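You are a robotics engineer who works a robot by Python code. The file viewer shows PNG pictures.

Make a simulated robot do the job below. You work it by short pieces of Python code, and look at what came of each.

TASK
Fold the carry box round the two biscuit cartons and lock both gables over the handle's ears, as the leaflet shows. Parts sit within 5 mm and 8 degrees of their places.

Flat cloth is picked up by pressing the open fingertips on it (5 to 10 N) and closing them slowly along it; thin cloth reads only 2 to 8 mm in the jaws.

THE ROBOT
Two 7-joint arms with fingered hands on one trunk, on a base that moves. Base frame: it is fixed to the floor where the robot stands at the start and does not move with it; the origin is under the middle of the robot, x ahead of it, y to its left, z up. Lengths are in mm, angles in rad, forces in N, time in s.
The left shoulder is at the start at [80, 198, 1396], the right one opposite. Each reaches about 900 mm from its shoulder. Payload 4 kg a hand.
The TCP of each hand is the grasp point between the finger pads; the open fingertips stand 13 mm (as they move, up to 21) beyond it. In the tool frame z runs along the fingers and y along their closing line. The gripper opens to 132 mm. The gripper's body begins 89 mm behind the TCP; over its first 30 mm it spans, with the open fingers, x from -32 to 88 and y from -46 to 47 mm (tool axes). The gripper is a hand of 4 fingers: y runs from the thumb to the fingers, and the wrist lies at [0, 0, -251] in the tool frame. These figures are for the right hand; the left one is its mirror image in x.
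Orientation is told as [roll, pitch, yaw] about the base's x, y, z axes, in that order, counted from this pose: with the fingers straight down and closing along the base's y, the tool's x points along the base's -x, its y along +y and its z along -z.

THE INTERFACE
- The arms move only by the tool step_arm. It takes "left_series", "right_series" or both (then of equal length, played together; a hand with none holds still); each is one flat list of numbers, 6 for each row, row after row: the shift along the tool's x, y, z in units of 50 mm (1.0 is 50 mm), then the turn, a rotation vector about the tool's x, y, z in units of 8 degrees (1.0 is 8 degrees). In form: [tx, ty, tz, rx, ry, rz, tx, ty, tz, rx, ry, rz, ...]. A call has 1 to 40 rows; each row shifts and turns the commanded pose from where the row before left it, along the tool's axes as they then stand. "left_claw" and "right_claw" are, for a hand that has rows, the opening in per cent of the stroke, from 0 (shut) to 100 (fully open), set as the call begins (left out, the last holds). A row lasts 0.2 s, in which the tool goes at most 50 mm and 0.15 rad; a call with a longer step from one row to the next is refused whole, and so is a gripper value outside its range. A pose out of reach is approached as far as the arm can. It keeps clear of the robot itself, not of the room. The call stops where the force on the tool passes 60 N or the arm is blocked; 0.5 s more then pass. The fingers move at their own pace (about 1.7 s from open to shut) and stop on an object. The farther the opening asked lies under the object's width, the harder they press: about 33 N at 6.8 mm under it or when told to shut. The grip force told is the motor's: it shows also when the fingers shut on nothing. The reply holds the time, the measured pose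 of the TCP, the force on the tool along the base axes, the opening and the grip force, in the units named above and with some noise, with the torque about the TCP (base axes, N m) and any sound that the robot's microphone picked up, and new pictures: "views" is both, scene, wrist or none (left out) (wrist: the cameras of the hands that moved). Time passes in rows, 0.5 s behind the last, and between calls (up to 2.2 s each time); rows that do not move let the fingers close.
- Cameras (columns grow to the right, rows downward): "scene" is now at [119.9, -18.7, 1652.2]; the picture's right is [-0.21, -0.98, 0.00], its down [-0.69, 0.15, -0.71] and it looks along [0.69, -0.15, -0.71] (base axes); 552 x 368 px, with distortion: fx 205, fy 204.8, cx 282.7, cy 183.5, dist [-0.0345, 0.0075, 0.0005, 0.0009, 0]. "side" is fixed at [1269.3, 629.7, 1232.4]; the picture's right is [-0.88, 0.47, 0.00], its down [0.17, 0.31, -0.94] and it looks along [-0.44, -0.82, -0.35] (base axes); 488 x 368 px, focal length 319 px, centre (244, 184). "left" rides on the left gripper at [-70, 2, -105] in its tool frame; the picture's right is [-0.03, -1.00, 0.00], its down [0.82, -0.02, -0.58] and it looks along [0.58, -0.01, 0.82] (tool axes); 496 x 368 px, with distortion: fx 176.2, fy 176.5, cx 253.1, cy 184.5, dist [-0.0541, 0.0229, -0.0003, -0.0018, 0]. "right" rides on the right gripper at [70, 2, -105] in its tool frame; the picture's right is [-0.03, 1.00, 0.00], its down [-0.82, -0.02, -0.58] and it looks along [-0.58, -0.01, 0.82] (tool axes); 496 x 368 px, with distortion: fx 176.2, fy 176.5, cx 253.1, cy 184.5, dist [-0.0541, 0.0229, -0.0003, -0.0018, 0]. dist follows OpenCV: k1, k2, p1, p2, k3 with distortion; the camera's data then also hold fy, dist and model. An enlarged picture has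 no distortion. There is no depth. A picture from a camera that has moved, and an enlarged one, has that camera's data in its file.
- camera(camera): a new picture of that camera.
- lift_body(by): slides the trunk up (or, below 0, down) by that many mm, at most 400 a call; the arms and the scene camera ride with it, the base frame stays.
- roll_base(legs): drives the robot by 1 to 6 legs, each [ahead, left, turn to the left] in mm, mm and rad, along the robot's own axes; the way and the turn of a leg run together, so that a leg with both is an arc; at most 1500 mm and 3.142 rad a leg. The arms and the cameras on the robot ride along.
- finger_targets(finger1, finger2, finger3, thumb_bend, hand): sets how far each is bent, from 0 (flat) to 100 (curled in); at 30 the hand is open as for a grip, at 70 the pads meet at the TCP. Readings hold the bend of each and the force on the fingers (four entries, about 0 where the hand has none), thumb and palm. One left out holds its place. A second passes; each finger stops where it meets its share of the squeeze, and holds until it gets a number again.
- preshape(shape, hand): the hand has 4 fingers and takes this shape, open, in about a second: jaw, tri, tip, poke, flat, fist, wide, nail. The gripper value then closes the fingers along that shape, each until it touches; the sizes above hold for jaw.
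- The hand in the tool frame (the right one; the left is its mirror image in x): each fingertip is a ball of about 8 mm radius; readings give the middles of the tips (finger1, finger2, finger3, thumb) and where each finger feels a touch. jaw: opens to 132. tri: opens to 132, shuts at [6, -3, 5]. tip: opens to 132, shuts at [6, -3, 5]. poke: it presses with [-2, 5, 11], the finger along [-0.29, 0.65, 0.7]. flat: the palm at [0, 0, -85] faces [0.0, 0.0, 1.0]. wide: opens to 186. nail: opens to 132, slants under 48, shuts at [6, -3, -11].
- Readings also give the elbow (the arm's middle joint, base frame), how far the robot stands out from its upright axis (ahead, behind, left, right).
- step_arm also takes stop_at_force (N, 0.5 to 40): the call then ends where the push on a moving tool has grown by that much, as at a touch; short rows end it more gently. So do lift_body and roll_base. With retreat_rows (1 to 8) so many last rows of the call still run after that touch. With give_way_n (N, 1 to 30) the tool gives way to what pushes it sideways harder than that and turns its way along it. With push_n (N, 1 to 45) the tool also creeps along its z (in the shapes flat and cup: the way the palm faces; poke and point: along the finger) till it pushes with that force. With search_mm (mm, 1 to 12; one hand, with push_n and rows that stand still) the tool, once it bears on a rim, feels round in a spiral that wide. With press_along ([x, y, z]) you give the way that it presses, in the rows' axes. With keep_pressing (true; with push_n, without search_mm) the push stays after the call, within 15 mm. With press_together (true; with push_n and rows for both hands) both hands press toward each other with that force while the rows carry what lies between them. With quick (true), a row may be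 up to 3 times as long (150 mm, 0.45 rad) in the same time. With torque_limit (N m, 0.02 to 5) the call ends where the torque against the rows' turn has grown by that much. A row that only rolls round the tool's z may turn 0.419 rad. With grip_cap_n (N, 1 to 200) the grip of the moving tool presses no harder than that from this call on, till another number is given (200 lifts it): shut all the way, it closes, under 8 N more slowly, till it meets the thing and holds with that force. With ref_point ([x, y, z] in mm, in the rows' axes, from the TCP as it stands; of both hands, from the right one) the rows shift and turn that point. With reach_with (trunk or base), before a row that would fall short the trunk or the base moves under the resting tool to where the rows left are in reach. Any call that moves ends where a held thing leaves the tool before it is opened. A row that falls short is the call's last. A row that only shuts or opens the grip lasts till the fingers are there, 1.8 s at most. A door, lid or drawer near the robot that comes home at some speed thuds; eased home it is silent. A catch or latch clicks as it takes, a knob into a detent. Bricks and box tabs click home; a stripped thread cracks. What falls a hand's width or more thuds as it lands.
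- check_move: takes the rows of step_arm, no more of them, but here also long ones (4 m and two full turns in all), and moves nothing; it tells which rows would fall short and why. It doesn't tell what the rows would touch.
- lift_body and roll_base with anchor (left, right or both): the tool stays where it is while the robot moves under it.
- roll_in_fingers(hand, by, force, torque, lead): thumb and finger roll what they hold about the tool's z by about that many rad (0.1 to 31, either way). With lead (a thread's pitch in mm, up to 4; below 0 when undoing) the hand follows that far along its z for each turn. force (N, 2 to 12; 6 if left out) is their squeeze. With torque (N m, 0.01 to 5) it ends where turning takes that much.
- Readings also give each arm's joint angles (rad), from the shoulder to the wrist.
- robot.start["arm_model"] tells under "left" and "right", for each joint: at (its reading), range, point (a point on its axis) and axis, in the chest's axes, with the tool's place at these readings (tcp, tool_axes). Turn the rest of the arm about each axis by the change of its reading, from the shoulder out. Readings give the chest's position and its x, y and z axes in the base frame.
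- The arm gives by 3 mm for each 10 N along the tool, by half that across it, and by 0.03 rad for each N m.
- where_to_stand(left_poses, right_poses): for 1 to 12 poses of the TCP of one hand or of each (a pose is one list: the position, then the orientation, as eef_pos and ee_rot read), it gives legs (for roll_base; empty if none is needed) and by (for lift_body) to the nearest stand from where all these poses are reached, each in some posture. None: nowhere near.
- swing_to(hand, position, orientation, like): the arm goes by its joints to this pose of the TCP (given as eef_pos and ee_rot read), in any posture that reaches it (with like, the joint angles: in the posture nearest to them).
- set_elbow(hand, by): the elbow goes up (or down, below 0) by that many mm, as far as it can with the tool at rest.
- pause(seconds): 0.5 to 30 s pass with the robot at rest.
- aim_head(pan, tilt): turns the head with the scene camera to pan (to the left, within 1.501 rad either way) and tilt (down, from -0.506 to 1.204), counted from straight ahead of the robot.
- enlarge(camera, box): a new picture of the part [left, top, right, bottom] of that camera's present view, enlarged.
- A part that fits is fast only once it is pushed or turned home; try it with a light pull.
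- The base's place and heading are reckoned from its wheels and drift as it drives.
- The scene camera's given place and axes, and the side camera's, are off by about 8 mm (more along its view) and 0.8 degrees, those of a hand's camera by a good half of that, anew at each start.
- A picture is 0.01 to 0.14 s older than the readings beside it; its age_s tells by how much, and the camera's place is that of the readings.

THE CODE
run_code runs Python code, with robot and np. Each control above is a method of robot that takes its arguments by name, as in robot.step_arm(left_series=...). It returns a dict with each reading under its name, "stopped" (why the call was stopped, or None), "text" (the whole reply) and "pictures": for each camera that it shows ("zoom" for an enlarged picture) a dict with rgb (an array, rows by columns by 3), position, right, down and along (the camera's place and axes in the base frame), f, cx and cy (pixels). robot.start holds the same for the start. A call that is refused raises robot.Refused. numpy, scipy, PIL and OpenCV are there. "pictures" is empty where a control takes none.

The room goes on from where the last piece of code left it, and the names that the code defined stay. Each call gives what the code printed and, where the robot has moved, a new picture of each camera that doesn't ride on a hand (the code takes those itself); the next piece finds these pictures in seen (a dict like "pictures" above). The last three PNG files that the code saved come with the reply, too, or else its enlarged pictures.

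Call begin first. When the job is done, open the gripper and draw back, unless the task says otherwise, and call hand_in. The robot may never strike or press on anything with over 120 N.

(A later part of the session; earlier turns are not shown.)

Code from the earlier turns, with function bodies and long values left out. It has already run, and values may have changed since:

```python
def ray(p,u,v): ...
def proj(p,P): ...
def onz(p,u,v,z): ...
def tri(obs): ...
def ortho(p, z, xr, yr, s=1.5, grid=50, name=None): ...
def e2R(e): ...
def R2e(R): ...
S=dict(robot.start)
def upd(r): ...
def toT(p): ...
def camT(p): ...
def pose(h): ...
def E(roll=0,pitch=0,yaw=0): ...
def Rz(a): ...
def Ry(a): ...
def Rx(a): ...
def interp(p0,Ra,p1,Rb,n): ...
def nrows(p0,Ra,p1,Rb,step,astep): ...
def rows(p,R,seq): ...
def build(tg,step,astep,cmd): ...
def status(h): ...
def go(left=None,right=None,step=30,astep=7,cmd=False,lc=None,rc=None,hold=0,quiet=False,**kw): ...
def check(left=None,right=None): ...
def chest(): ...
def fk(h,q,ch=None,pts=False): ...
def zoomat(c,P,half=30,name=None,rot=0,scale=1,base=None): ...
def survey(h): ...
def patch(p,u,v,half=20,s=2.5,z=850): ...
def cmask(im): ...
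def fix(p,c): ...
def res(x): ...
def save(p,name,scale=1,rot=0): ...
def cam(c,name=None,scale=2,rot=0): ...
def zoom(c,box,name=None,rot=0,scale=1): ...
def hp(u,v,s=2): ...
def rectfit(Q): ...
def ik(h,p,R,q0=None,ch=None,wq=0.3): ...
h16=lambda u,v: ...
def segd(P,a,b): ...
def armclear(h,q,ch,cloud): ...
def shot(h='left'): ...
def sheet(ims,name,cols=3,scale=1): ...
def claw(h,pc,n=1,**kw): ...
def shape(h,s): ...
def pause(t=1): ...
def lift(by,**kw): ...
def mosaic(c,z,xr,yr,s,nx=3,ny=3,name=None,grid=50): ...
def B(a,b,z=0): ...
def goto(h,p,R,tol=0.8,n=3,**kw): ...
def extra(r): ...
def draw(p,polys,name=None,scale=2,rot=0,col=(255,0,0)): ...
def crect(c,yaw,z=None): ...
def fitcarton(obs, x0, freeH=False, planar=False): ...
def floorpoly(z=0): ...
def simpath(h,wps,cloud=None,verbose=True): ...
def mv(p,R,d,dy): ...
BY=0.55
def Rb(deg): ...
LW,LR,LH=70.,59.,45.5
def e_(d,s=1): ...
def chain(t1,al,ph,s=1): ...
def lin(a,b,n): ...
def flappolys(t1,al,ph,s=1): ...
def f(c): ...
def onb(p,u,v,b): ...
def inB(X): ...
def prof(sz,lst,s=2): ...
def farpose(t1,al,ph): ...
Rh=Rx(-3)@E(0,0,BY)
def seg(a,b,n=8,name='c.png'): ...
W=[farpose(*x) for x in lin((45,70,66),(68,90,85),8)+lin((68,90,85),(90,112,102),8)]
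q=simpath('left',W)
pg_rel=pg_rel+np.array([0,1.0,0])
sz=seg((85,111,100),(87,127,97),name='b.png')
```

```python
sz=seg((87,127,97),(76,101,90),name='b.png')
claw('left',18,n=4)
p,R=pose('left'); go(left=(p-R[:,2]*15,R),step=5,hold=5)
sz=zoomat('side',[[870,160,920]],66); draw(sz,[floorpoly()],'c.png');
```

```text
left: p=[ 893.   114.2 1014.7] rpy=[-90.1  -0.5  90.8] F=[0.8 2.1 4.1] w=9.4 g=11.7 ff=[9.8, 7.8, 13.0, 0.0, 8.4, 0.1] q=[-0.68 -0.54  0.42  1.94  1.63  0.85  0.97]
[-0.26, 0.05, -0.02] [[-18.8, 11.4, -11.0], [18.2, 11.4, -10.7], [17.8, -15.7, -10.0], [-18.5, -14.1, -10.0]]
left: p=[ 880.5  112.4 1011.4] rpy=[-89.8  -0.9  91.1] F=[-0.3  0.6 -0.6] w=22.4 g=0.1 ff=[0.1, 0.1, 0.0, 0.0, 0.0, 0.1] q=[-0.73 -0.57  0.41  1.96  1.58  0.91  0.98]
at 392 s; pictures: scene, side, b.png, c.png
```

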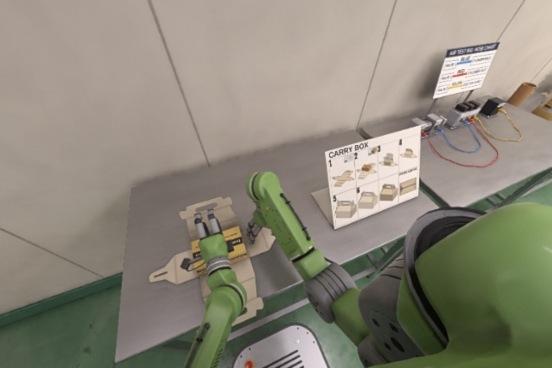

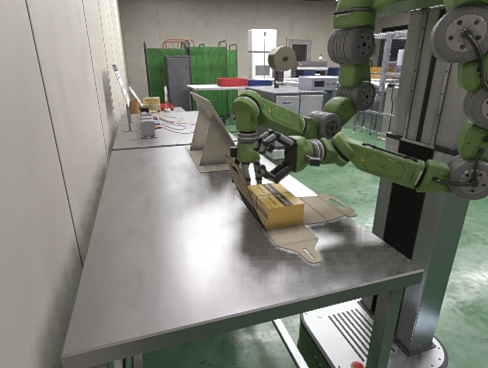

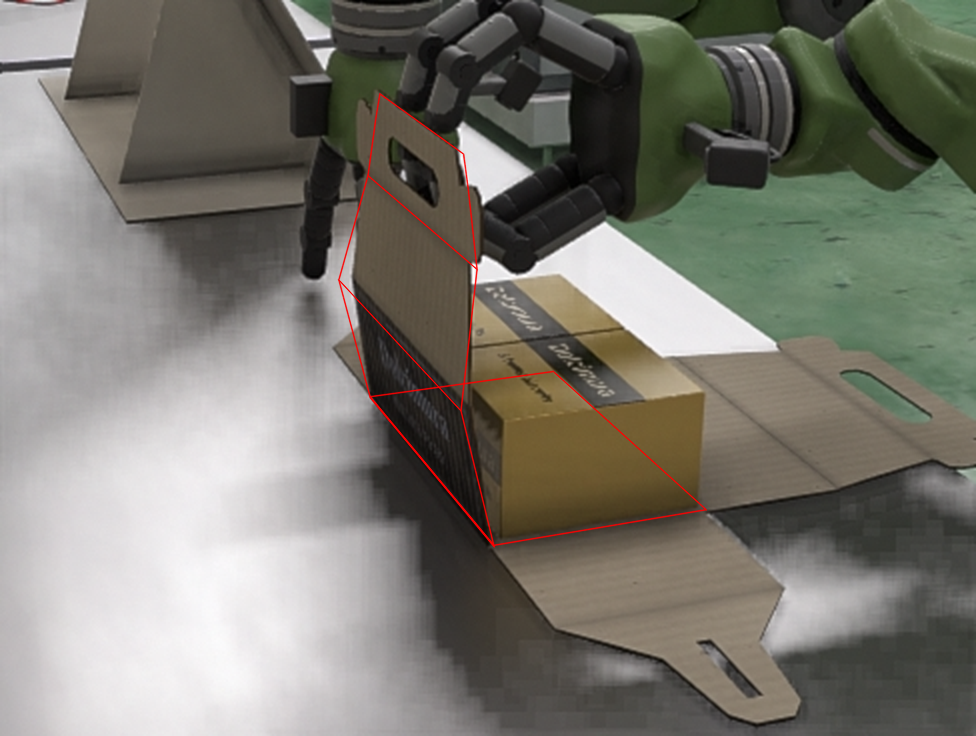

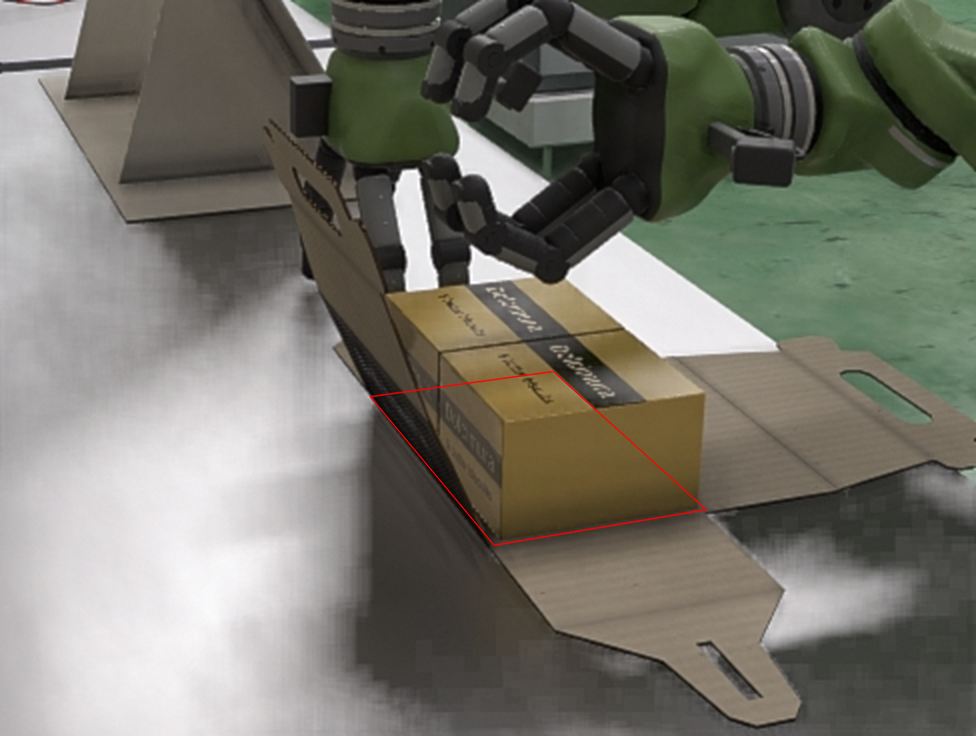

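```python
prof(sz,[((493,546),84.7),((424,432),84.7),((378,296),71.7),((325,180),54)]);
def ET(t,yaw=90): return Rb(-t)@E(0,0,yaw+BY)     # tool tilted by t so that it points away from the robot
cp,cR=chest(); print(cp)
for back in (0,100):
  for cz in (1290,1360,1420):
    ch=(np.array([cp[0]-back,cp[1],cz]),cR)
    q,e,ea=ik('left',np.array([622,112,844.]),ET(28),q0=[-0.8,-0.7,0.8,1.9,2,2,0.3],ch=ch); P=fk('left',q,ch,True)[2]
    q2,e2,ea2=ik('right',*pose('right'),ch=ch)
    print(back,cz,round(e),round(ea),q,P[2],P[3],'right',round(e2))
w=[([800,112,1030],ET(60)),([700,112,960],ET(35)),([622,112,880],ET(28)),([622,112,844],ET(28))]
simpath('left',w); check(left=w);
```

```text
[52.6 84.7 -0.6] 
[85.6 84.7 59.5]  len 68.6 ang 61.2
[101.8  71.7 118.2]  len 60.9 ang 74.6
[118.9  54.  164.9]  len 49.7 ang 70.0
[ 381.49   59.49 1290.5 ]
0 1290 0 0 [-1.27 -0.97  0.69  2.11  1.99  2.05  0.51] [ 419.03  389.65 1195.5 ] [ 415.55  401.92 1024.22] right 0
0 1360 0 0 [-1.28 -0.9   0.55  1.97  2.11  1.8   0.73] [ 421.31  382.51 1255.37] [ 415.01  404.11 1085.1 ] right 0
0 1420 0 0 [-1.28 -0.82  0.47  1.81  2.19  1.6   0.89] [ 423.87  374.39 1305.55] [ 417.25  397.11 1135.42] right 0
100 1290 0 0 [-0.79 -0.8   0.73  1.96  2.2   1.87  0.15] [ 275.07  342.37 1172.71] [ 292.85  324.64 1002.79] right 0
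100 1360 0 0 [-0.79 -0.74  0.59  1.84  2.31  1.62  0.34] [ 280.08  337.37 1235.9 ] [ 288.27  329.34 1064.53] right 0
100 1420 0 0 [-0.79 -0.67  0.5   1.69  2.37  1.41  0.48] [ 286.28  331.15 1288.46] [ 291.27  326.36 1116.84] right 0
maxerr 0.0 clear [999 999 999 999] q_end [-1.27 -0.97  0.68  2.11  1.99  2.05  0.51] max dq 0.18
every row is in reach
left fingertips at the last pose, as now bent (base frame): [[613.0, 23.0, 843.0], [607.0, -13.0, 843.0], [642.0, -19.0, 861.0], [648.0, 17.0, 861.0]]
at 392 s; pictures: scene, side
```

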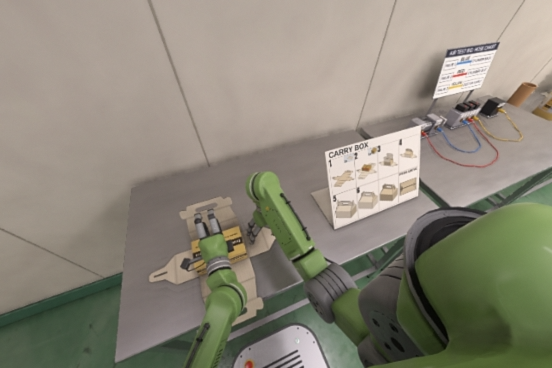

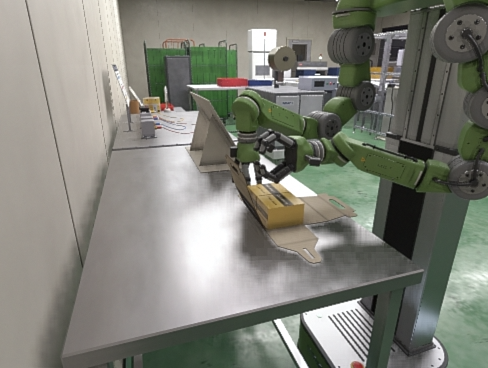

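```python
p,R=pose('right'); go(right=[(p+[0,0,12],Rh),(B(-12,-178,26),Rh)],step=6)
r=go(right=(B(-12,-178,8),Rh),step=1.5,stop_at_force=2)
p,R=pose('right'); go(right=(p,R),hold=8,push_n=12,keep_pressing=True)
go(left=w[:3],step=15,astep=4,lc=35)
pause(1); print(S['left_fingertips'])
g=cam('left','a.png')
sz=zoomat('side',[[680,112,880]],50); draw(sz,flappolys(0,0,0,-1)+[floorpoly()],'c.png');
```

```text
right: p=[821.5 -67.5 871.9] rpy=[-4.4  0.   0.5] F=[-0.4 -0.1  0.3] w=130.8 g=0.1 ff=[0.0, 0.0, 0.1, 0.0, 0.1, 0.0] q=[-0.25 -0.4   1.15  1.22  1.97  2.63  0.68]
  STOP: stopped in row 4 (right hand): the force on the tool changed by as much as was asked; the commanded pose now lies on the row's line, as far along as the tool got
right: p=[820.6 -66.9 869.6] rpy=[-4.4  0.1  0.5] F=[-0.3 -0.1 -0.6] w=130.7 g=0.2 ff=[0.0, 0.2, 0.0, 0.0, 0.1, 0.0] q=[-0.25 -0.4   1.15  1.23  1.97  2.63  0.69]
right: p=[819.4 -68.6 866.3] rpy=[-2.8 -0.1  0.7] F=[ 0.6 -1.5 10.9] w=130.8 g=0.0 ff=[7.1, 4.0, 0.1, 0.1, 0.0, 0.0] q=[-0.23 -0.39  1.11  1.25  2.02  2.61  0.7 ]
left: p=[622.  111.7 880.1] rpy=[-28.1  -0.1  90.8] F=[ 0.1  0.  -1. ] w=47.7 g=0.0 ff=[0.0, 0.0, 0.0, 0.0, 0.1, 0.0] q=[-1.28 -0.96  0.72  2.22  1.84  2.27  0.32]
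[[-18.3, 31.3, -10.5], [18.2, 31.1, -11.1], [18.5, -30.6, -11.2], [-19.6, -31.2, -10.8]]
at 404 s; pictures: scene, side, a.png, c.png
```

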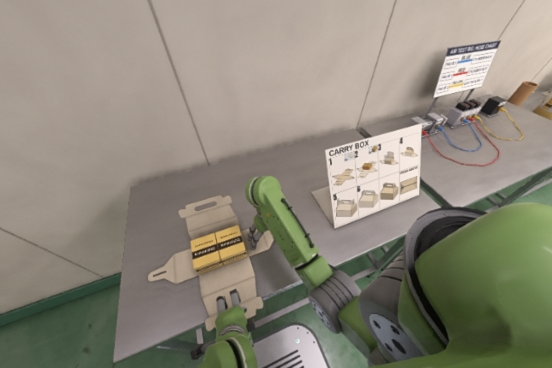

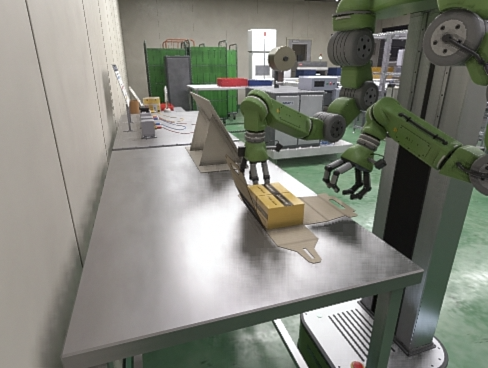

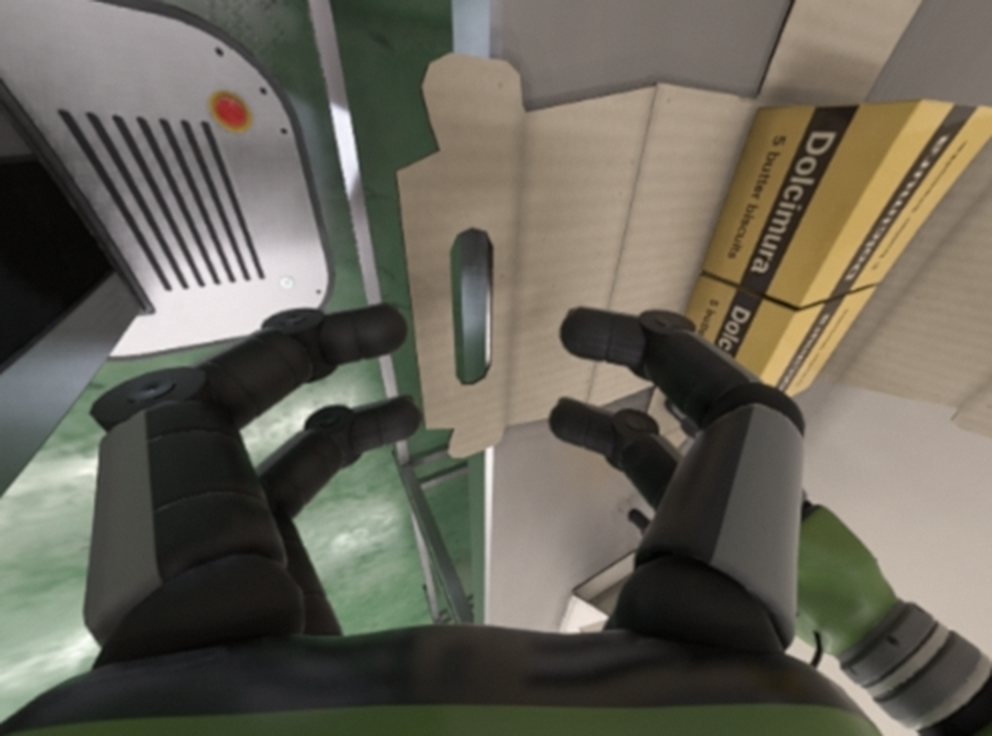

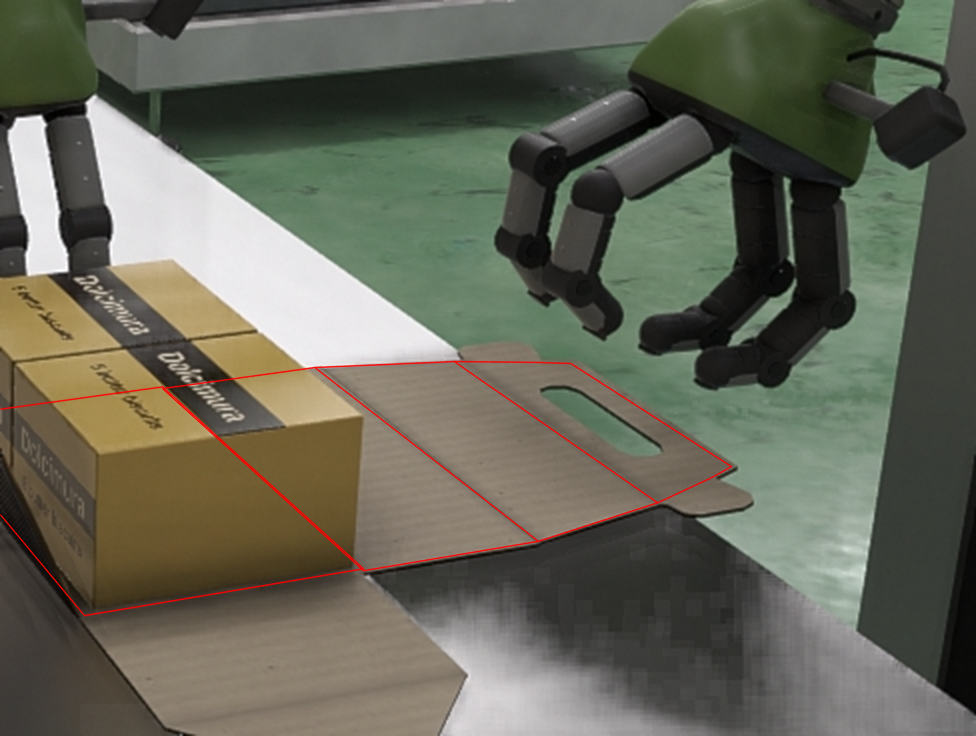

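```python
def hook(t1,al,ph,tilt=28,s_=36,gap=8.75):
    c=chain(t1,al,ph,-1); n=Rz(BY)@np.array([-np.sin(np.radians(ph)),0,-np.cos(np.radians(ph))])
    tip=c[2]+(c[3]-c[2])*s_/LH+n*gap; R=ET(tilt)
    return (tip-R@np.array([0,31,-11.]),R)
p0,R=hook(0,0,0); print(p0)
r=go(left=[(p0+[-24,0,25],R),(p0+[-24,0,-3.5],R),(p0+[0,0,-3.5],R)],step=4,stop_at_force=3)
zoomat('side',[[640,112,860]],35,'b.png',scale=2)
if not r['stopped']:
    go(left=[hook(*x) for x in lin((0,0,0),(15,22,25),5)+lin((15,22,25),(35,45,49),5)],step=6,hold=3)
sz=zoomat('side',[[760,112,900]],55); draw(sz,flappolys(35,45,49,-1)+[floorpoly()],'c.png');
```

```text
[644.74 108.83 846.84]
left: p=[644.4 107.9 843.5] rpy=[-28.   -0.2  90.4] F=[-1.   0.5  0. ] w=47.7 g=0.0 ff=[0.1, 0.0, 0.1, 0.0, 0.0, 0.0] q=[-1.16 -0.86  0.58  2.18  1.98  2.09  0.35]
left: p=[679.  111.  957.8] rpy=[-28.1   0.1  90.8] F=[-0.4 -0.1 -1. ] w=47.6 g=0.0 ff=[0.0, 0.8, 0.0, 0.0, 0.1, 0.0] q=[-0.97 -0.97  1.08  2.12  1.76  2.46 -0.18]
at 414 s; pictures: scene, side, b.png, c.png
```

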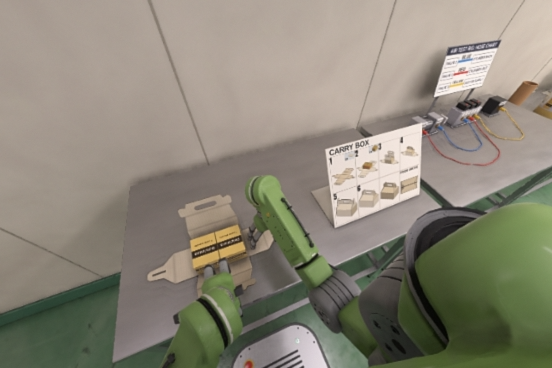

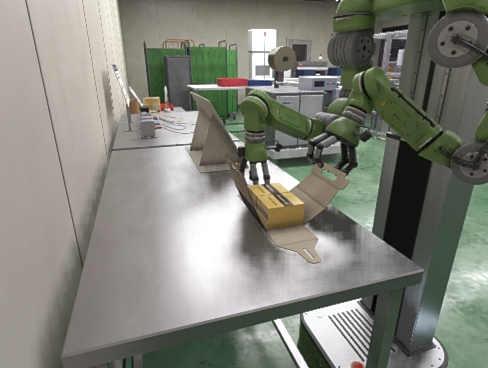

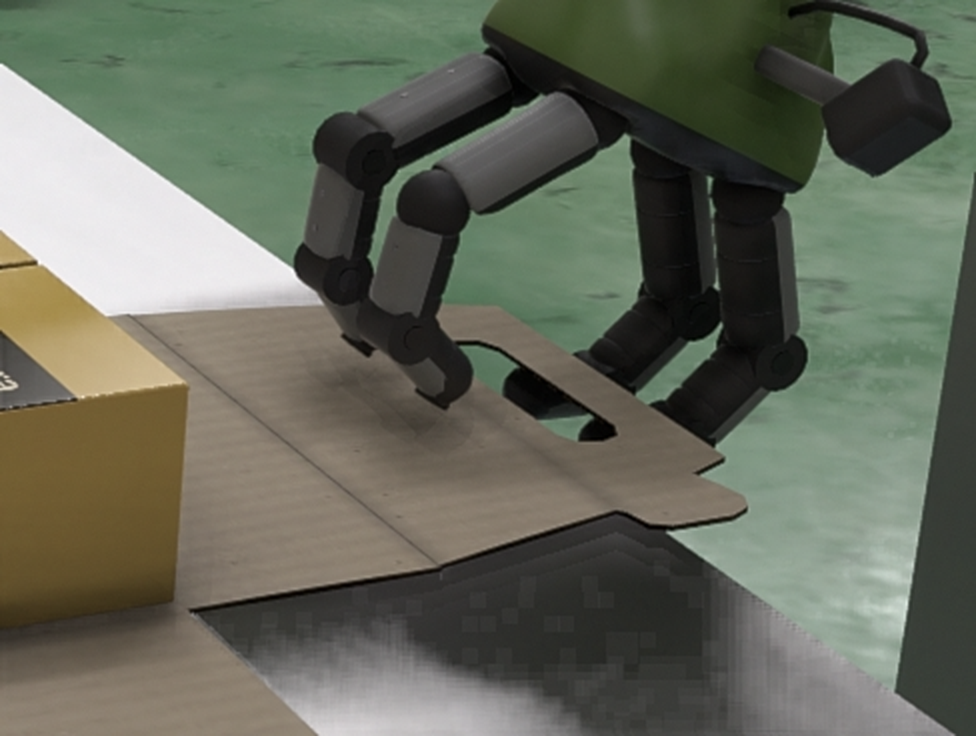

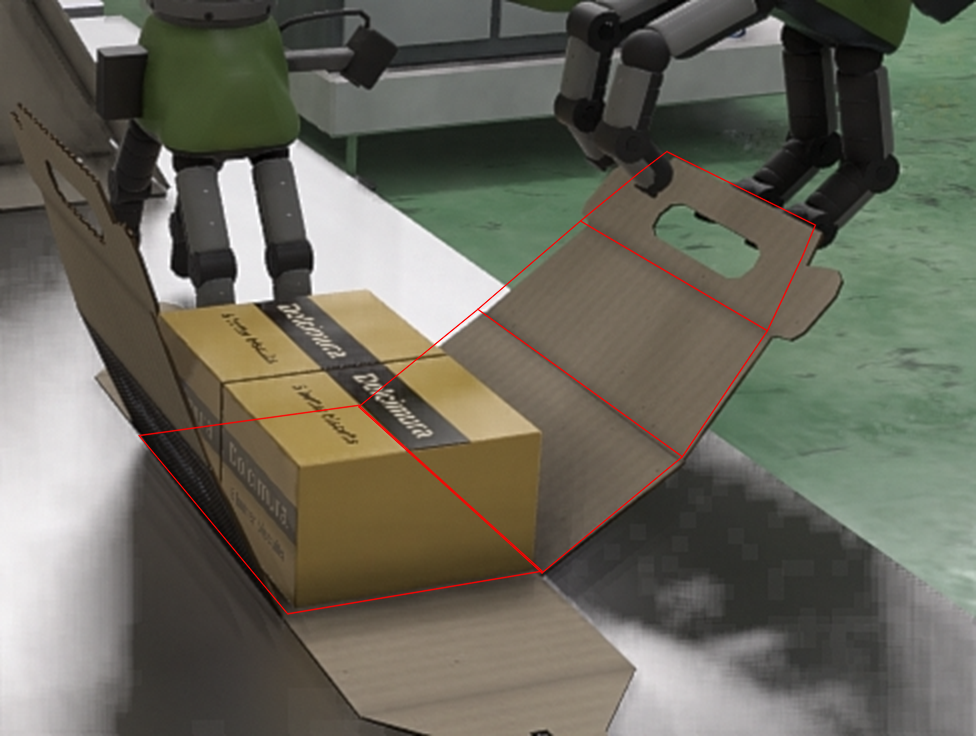

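```python
W=[hook(*x) for x in lin((35,45,49),(60,72,76),7)+lin((60,72,76),(86,99,103),7)]
check(left=W)
go(left=W,step=6,hold=3)
sz=zoomat('side',[[820,112,930]],58); draw(sz,flappolys(86,99,103,-1)+[floorpoly()],'c.png');
cam('left','a.png');
```

```text
every row is in reach
left fingertips at the last pose, as now bent (base frame): [[792.0, -13.0, 1017.0], [786.0, -48.0, 1017.0], [840.0, -58.0, 1046.0], [847.0, -21.0, 1046.0]]
left: p=[ 815.   109.3 1021.5] rpy=[-28.1   0.   90. ] F=[-0.6  0.4  0.7] w=47.8 g=0.0 ff=[0.0, 0.4, 0.0, 0.0, 0.0, 0.0] q=[-0.56 -0.65  1.41  1.62  1.87  2.51 -0.59]
at 420 s; pictures: scene, side, c.png, a.png
```

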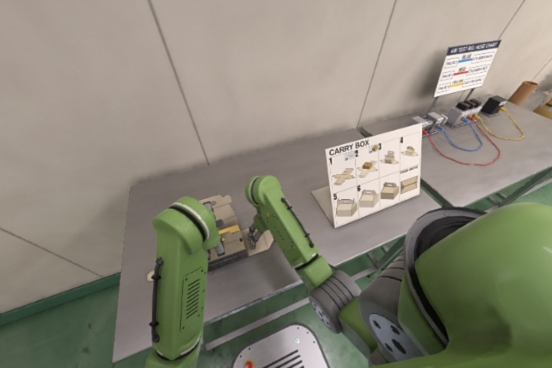

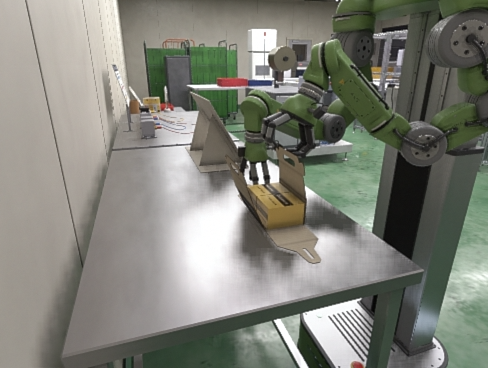

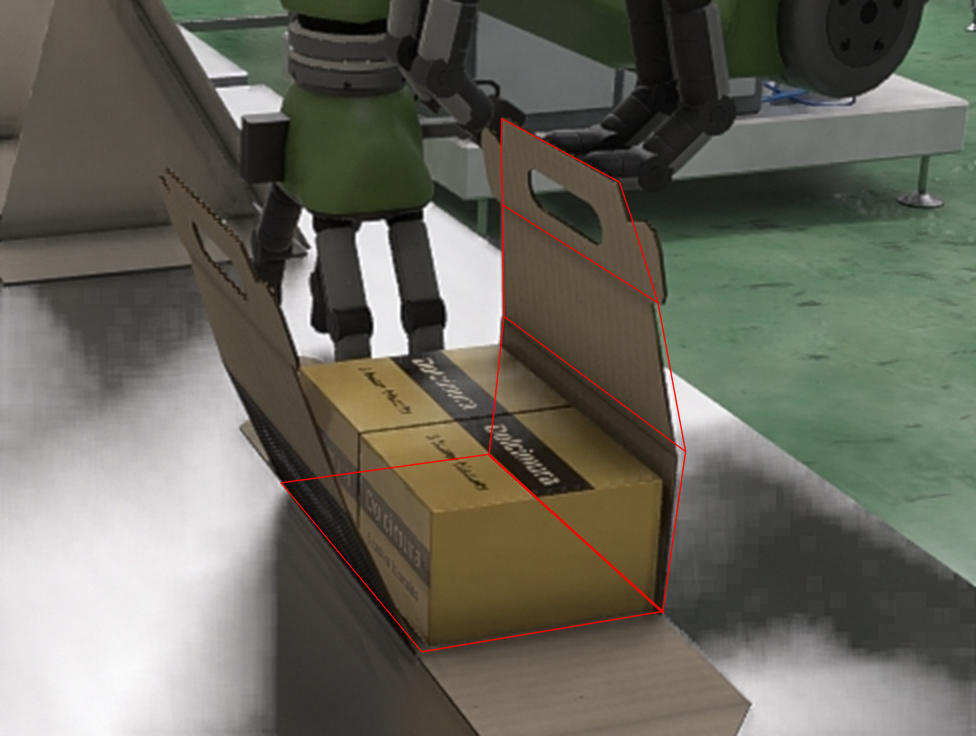

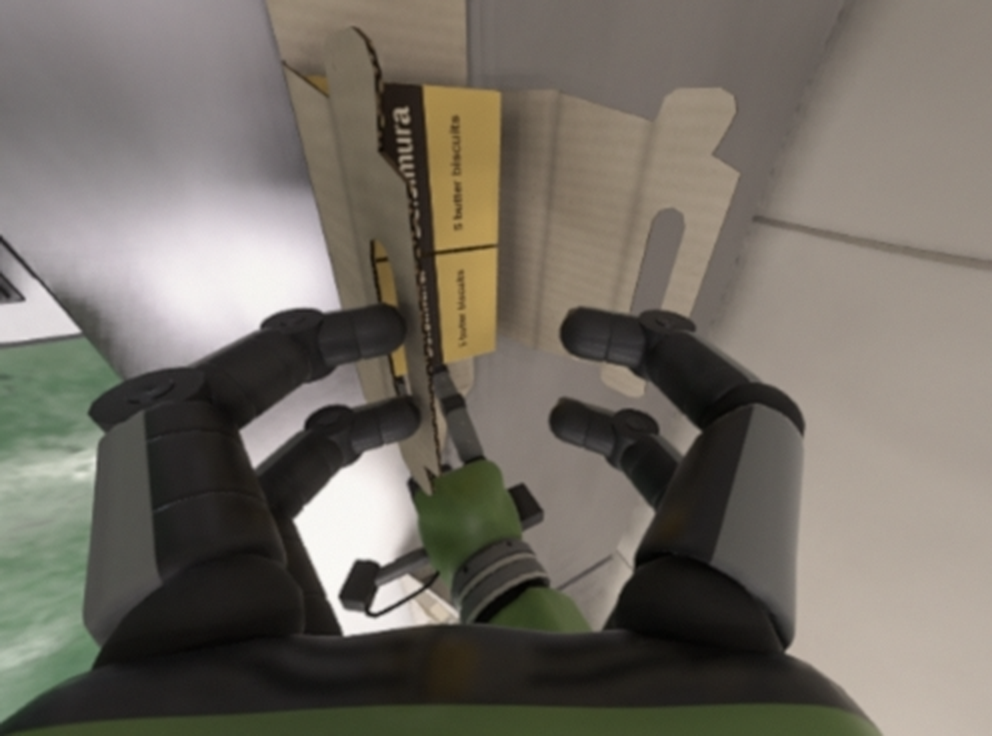

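```python
go(left=[hook(*x) for x in [(89,102,106),(80,90,92),(70,78,80),(60,66,68),(52,58,60)]],step=8,hold=2)
p,R=pose('left'); go(left=(p+[0,0,30],R),step=10)
p,R=pose('right'); go(right=(p+[0,0,10],Rh),step=5)
lift(70)
go(left=([790,112,1070],ET(12)),step=15)
shape('left','wide'); TIPS={}
for pc in (100,85,70,50,25):
    claw('left',pc); pause(1.5); t=np.array(S['left_fingertips']); print(pc,S['left_gripper_width'],t[:,1],t[:,2],S['left_bend'])
claw('left',100); pause(1.5)
sz=zoomat('side',[[820,112,960]],70); draw(sz,[floorpoly()],'c.png');
```

```text
left: p=[708.9 109.2 987.8] rpy=[-28.1  -0.1  90.6] F=[-0.2 -0.5 -0.3] w=47.8 g=0.1 ff=[0.1, 0.1, 0.0, 0.0, 0.0, 0.0] q=[-0.86 -0.95  1.24  2.01  1.74  2.53 -0.36]
left: p=[ 710.1  109.3 1018.3] rpy=[-28.   -0.1  90.6] F=[ 0.5 -0.1  0.6] w=47.8 g=0.1 ff=[0.1, 0.0, 0.0, 0.0, 0.0, 0.1] q=[-0.85 -1.02  1.42  1.95  1.66  2.62 -0.45]
right: p=[820.1 -67.6 871.4] rpy=[-4.4  0.5  0.5] F=[0.2 0.8 1.6] w=131.0 g=0.1 ff=[0.8, 0.5, 0.0, 0.0, 0.0, 0.1] q=[-0.25 -0.42  1.2   1.19  1.93  2.68  0.65]
chest [ 382.58   59.68 1350.6 ]
left: p=[ 790.4  113.4 1069.4] rpy=[-11.6   0.3  90.8] F=[-0.6 -0.1 -0.4] w=47.8 g=0.1 ff=[0.0, 0.1, 0.0, 0.1, 0.1, 0.1] q=[-0.48 -0.72  1.68  1.27  1.79  2.81 -0.82]
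100 185.2 [ 102.   101.8 -101.9 -100.8] [-11.7 -12.1 -12.5 -14.6] [3.0, 2.0, 3.0, 0.0]
85 156.5 [ 87.2  87.  -88.1 -87. ] [-3.  -3.3 -2.  -3.1] [18.0, 18.0, 18.0, 12.0]
70 130.1 [ 72.4  73.7 -73.2 -72.7] [5.1 5.  5.  5.3] [31.0, 31.0, 31.0, 31.0]
50 91.6 [ 54.3  52.7 -54.3 -54.4] [6.5 5.4 5.3 5.4] [42.0, 42.0, 42.0, 43.0]
25 46.9 [ 30.6  30.6 -31.  -30.6] [4.4 5.2 5.2 4.4] [56.0, 56.0, 56.0, 56.0]
at 448 s; pictures: scene, side, c.png
```

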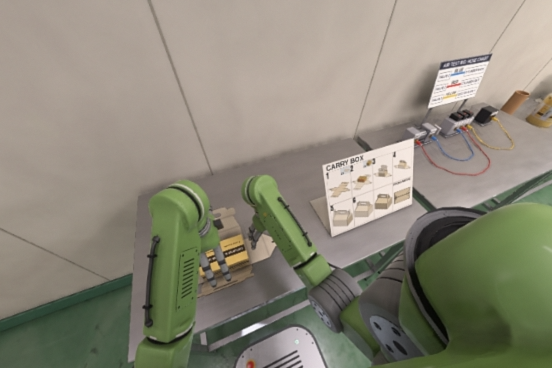

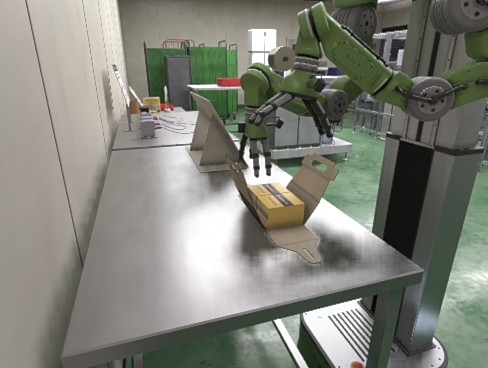

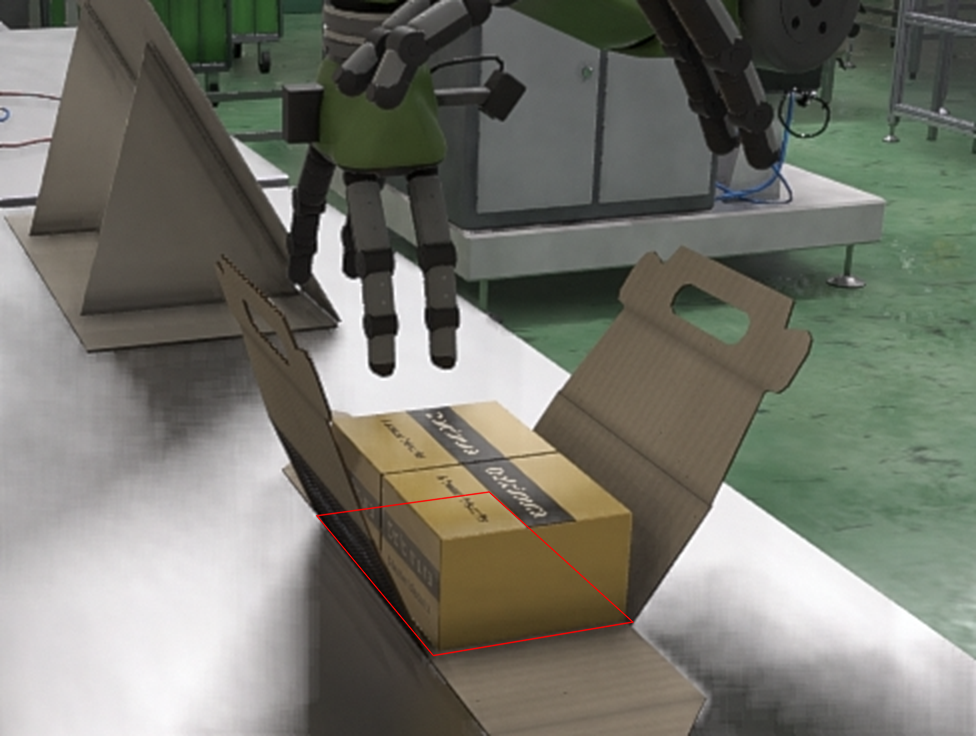

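```python
P=prof(sz,[((633,622),84.7),((711,511),84.7),((766,390),71.7),((796,300),54)])
def pressright(a=0,F=12):
    go(right=(B(a,-178,27),Rh),step=10)
    r=go(right=(B(a,-178,8),Rh),step=1.5,stop_at_force=2,quiet=True)
    p,R=pose('right'); go(right=(p,R),hold=8,push_n=F,keep_pressing=True)
pressright(-5)
def edgepose(t1,al,ph,tilt,cy=86,cz=-17.4):
    e=chain(t1,al,ph,-1)[3]; R=ET(tilt); return (e-R@np.array([0,cy,cz]),R)
p0,R=edgepose(56,58,59,12); print(inB(p0))
w=[(p0+[-12,0,45],R),(p0+[-10,0,3],R)]
check(left=w); go(left=w,step=10)
sz=zoomat('side',[[780,112,970]],70); draw(sz,flappolys(56,58,59,-1)+[floorpoly()],'c.png');
```

```text
[-52.7  84.7  -0.3] 
[-90.9  84.7  53.1]  len 65.7 ang 125.6
[-124.    71.7  106.8]  len 63.1 ang 121.7
[-148.3   54.   144.8]  len 45.1 ang 122.6
right: p=[826.1 -69.  878. ] rpy=[-3.3  0.2  0.5] F=[-0.1  0.2  1. ] w=131.4 g=0.0 ff=[0.1, 0.0, 0.0, 0.1, 0.0, 0.0] q=[-0.23 -0.33  0.95  1.25  2.17  2.4   0.86]
  STOP: stopped in row 10 (right hand): the force on the tool changed by as much as was asked; the commanded pose now lies on the row's line, as far along as the tool got
right: p=[827.8 -68.  864.5] rpy=[-1.2 -0.3  0.6] F=[ 1.  -1.5 10.6] w=131.5 g=0.0 ff=[7.0, 4.2, 0.0, 0.0, 0.0, 0.0] q=[-0.21 -0.31  0.88  1.27  2.25  2.34  0.9 ]
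[-58.4   -0.   147.18]
every row is in reach
left fingertips at the last pose, as now bent (base frame): [[671.0, 9.0, 993.0], [665.0, -26.0, 993.0], [863.0, -60.0, 1036.0], [865.0, -23.0, 1036.0]]
left: p=[ 760.8  110.7 1002.1] rpy=[-11.8   0.1  90.8] F=[ 0.  -0.1  0. ] w=183.1 g=0.0 ff=[0.0, 0.0, 0.0, 0.0, 0.0, 0.0] q=[-0.53 -0.74  1.35  1.54  1.98  2.58 -0.55]
at 457 s; pictures: scene, side, c.png
```

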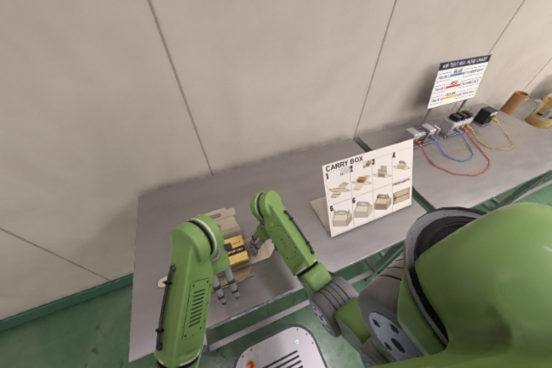

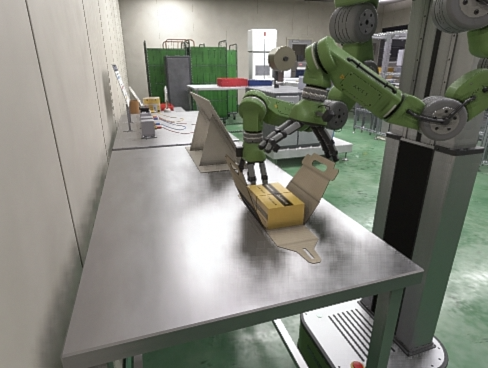

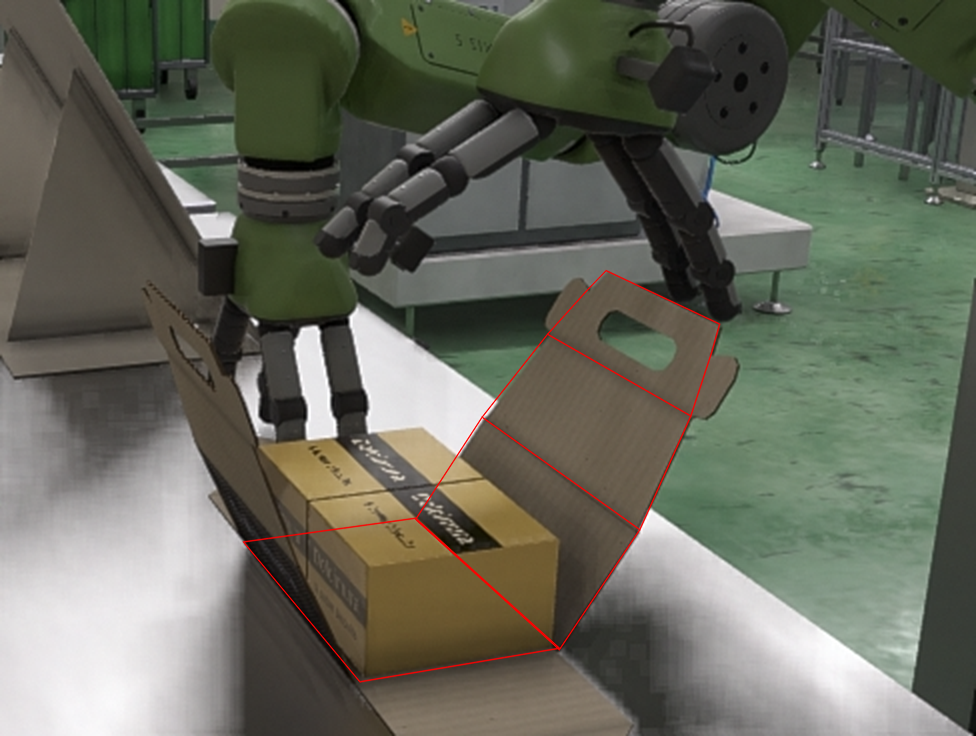

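```python
def edgepose(t1,al,ph,tilt,cy=80,cz=-23.5):
    e=chain(t1,al,ph,-1)[3]; R=ET(tilt); return (e-R@np.array([0,cy,cz]),R)
p0,R=edgepose(55,57,58,40)
w=[(p0+[-14,0,10],R),(p0+[-6,0,0],R)]
W=[edgepose(*x) for x in lin((55,57,58,40),(72,78,81,30),6)+lin((72,78,81,30),(87,95,99,16),6)]
check(left=w+W)
go(left=w,step=8,astep=4)
sz=zoomat('side',[[780,112,970]],70); draw(sz,flappolys(56,58,59,-1)+[floorpoly()],'b.png');
go(left=W,step=7,astep=3,hold=2)
t=np.array(S['left_fingertips']); p,R=pose('left'); print([inB(p+R@x).round() for x in t])
sz=zoomat('side',[[850,112,970]],70); draw(sz,flappolys(87,95,99,-1)+flappolys(61,75,70)+[floorpoly()],'c.png');
```

```text
every row is in reach
left fingertips at the last pose, as now bent (base frame): [[779.0, -10.0, 1007.0], [772.0, -46.0, 1007.0], [966.0, -80.0, 1065.0], [969.0, -42.0, 1064.0]]
left: p=[ 752.2  110.1 1028.8] rpy=[-39.9   0.2  90.4] F=[ 0.5 -0.4 -0.1] w=183.1 g=0.1 ff=[0.0, 0.0, 0.0, 0.1, 0.0, 0.1] q=[-0.85 -0.82  0.9   2.1   1.94  2.05 -0.02]
left: p=[ 870.1  109.9 1024.1] rpy=[-16.2  -0.2  90.2] F=[-0.3  0.6 -0.2] w=183.0 g=0.0 ff=[0.0, 0.4, 0.0, 0.0, 0.0, 0.0] q=[-0.41 -0.34  1.24  1.29  2.04  2.5  -0.62]
[array([-62.,  18., 157.]), array([-60., -18., 156.]), array([136., -19., 213.]), array([132.,  17., 214.])]
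at 465 s; pictures: scene, side, b.png, c.png
```

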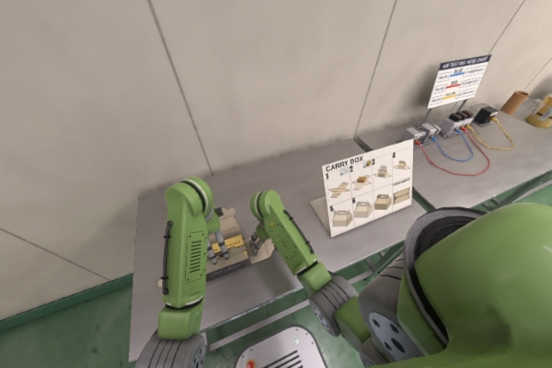

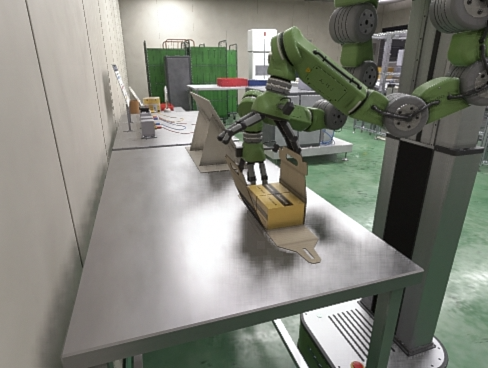

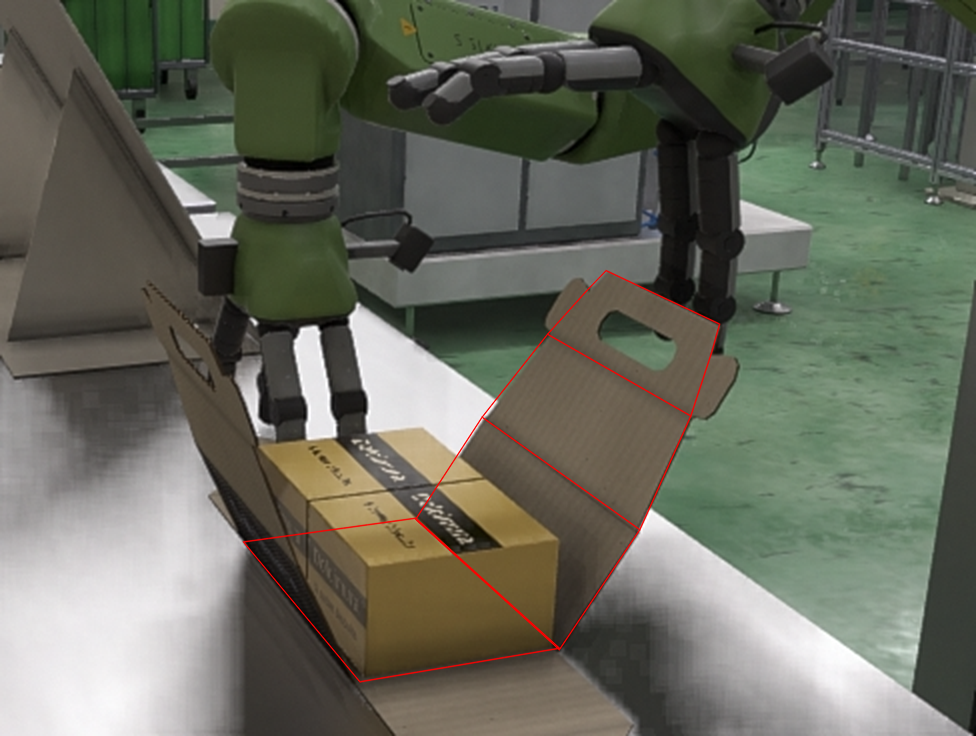

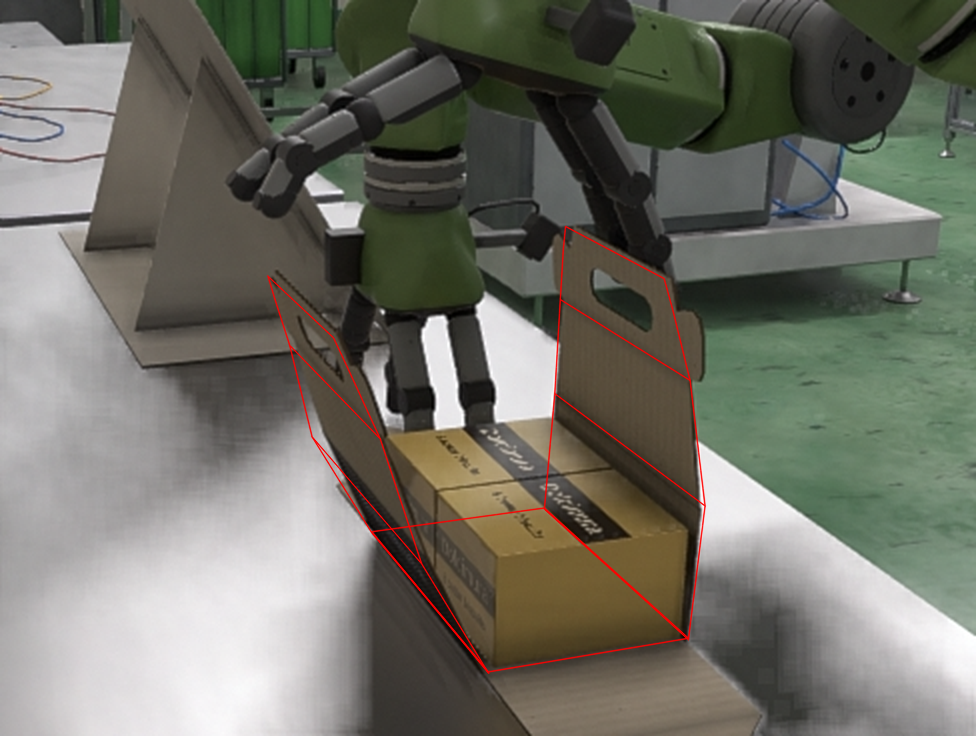

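```python
go(left=[edgepose(87,95,99,t) for t in (12,8,4,0)],step=7,astep=3,hold=2)
def tips(h='left'):
    t=np.array(S[h+'_fingertips']); p,R=pose(h); print([inB(p+R@x).round(1).tolist() for x in t])
tips()
sz=zoomat('side',[[850,112,970]],70); draw(sz,flappolys(61,75,70)+[floorpoly()],'a.png');
Rv=ET(0)
for pc,a,z in[(93,32,145),(85,22,142)]:
    go(left=(B(a,0,z),Rv),step=4,lc=pc,hold=2); tips()
sz=zoomat('side',[[850,112,970]],70); draw(sz,[floorpoly()],'b.png');
```

```text
left: p=[ 865.8  110.4 1001.9] rpy=[-0.1  0.1 90.6] F=[-0.2  0.3  0. ] w=183.1 g=0.1 ff=[0.0, 0.2, 0.0, 0.0, 0.0, 0.0] q=[-0.35 -0.2   1.37  0.83  2.04  2.64 -0.74]
[[-66.3, 18.1, 164.0], [-66.7, -18.5, 162.7], [139.5, -18.0, 163.1], [135.2, 18.4, 164.9]]
left: p=[859.5 111.5 995.4] rpy=[-0.2  0.1 90.6] F=[0.  0.3 0.1] w=172.3 g=0.0 ff=[0.1, 0.2, 0.0, 0.0, 0.1, 0.0] q=[-0.35 -0.23  1.37  0.83  2.09  2.59 -0.7 ]
[[-61.9, 18.8, 149.7], [-63.2, -17.7, 150.5], [122.3, -17.0, 151.2], [122.1, 19.2, 151.2]]
left: p=[853.  109.8 993.8] rpy=[ 0.3 -0.1 90.6] F=[ 0.8 -0.9  1.2] w=150.8 g=1.9 ff=[0.2, 0.3, 0.0, 0.0, 0.6, 0.0] q=[-0.36 -0.26  1.39  0.84  2.08  2.6  -0.7 ]
[[-54.5, 16.1, 140.5], [-56.3, -19.3, 141.4], [105.1, -18.9, 141.6], [103.0, 18.0, 140.7]]
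at 470 s; pictures: scene, side, a.png, b.png
```

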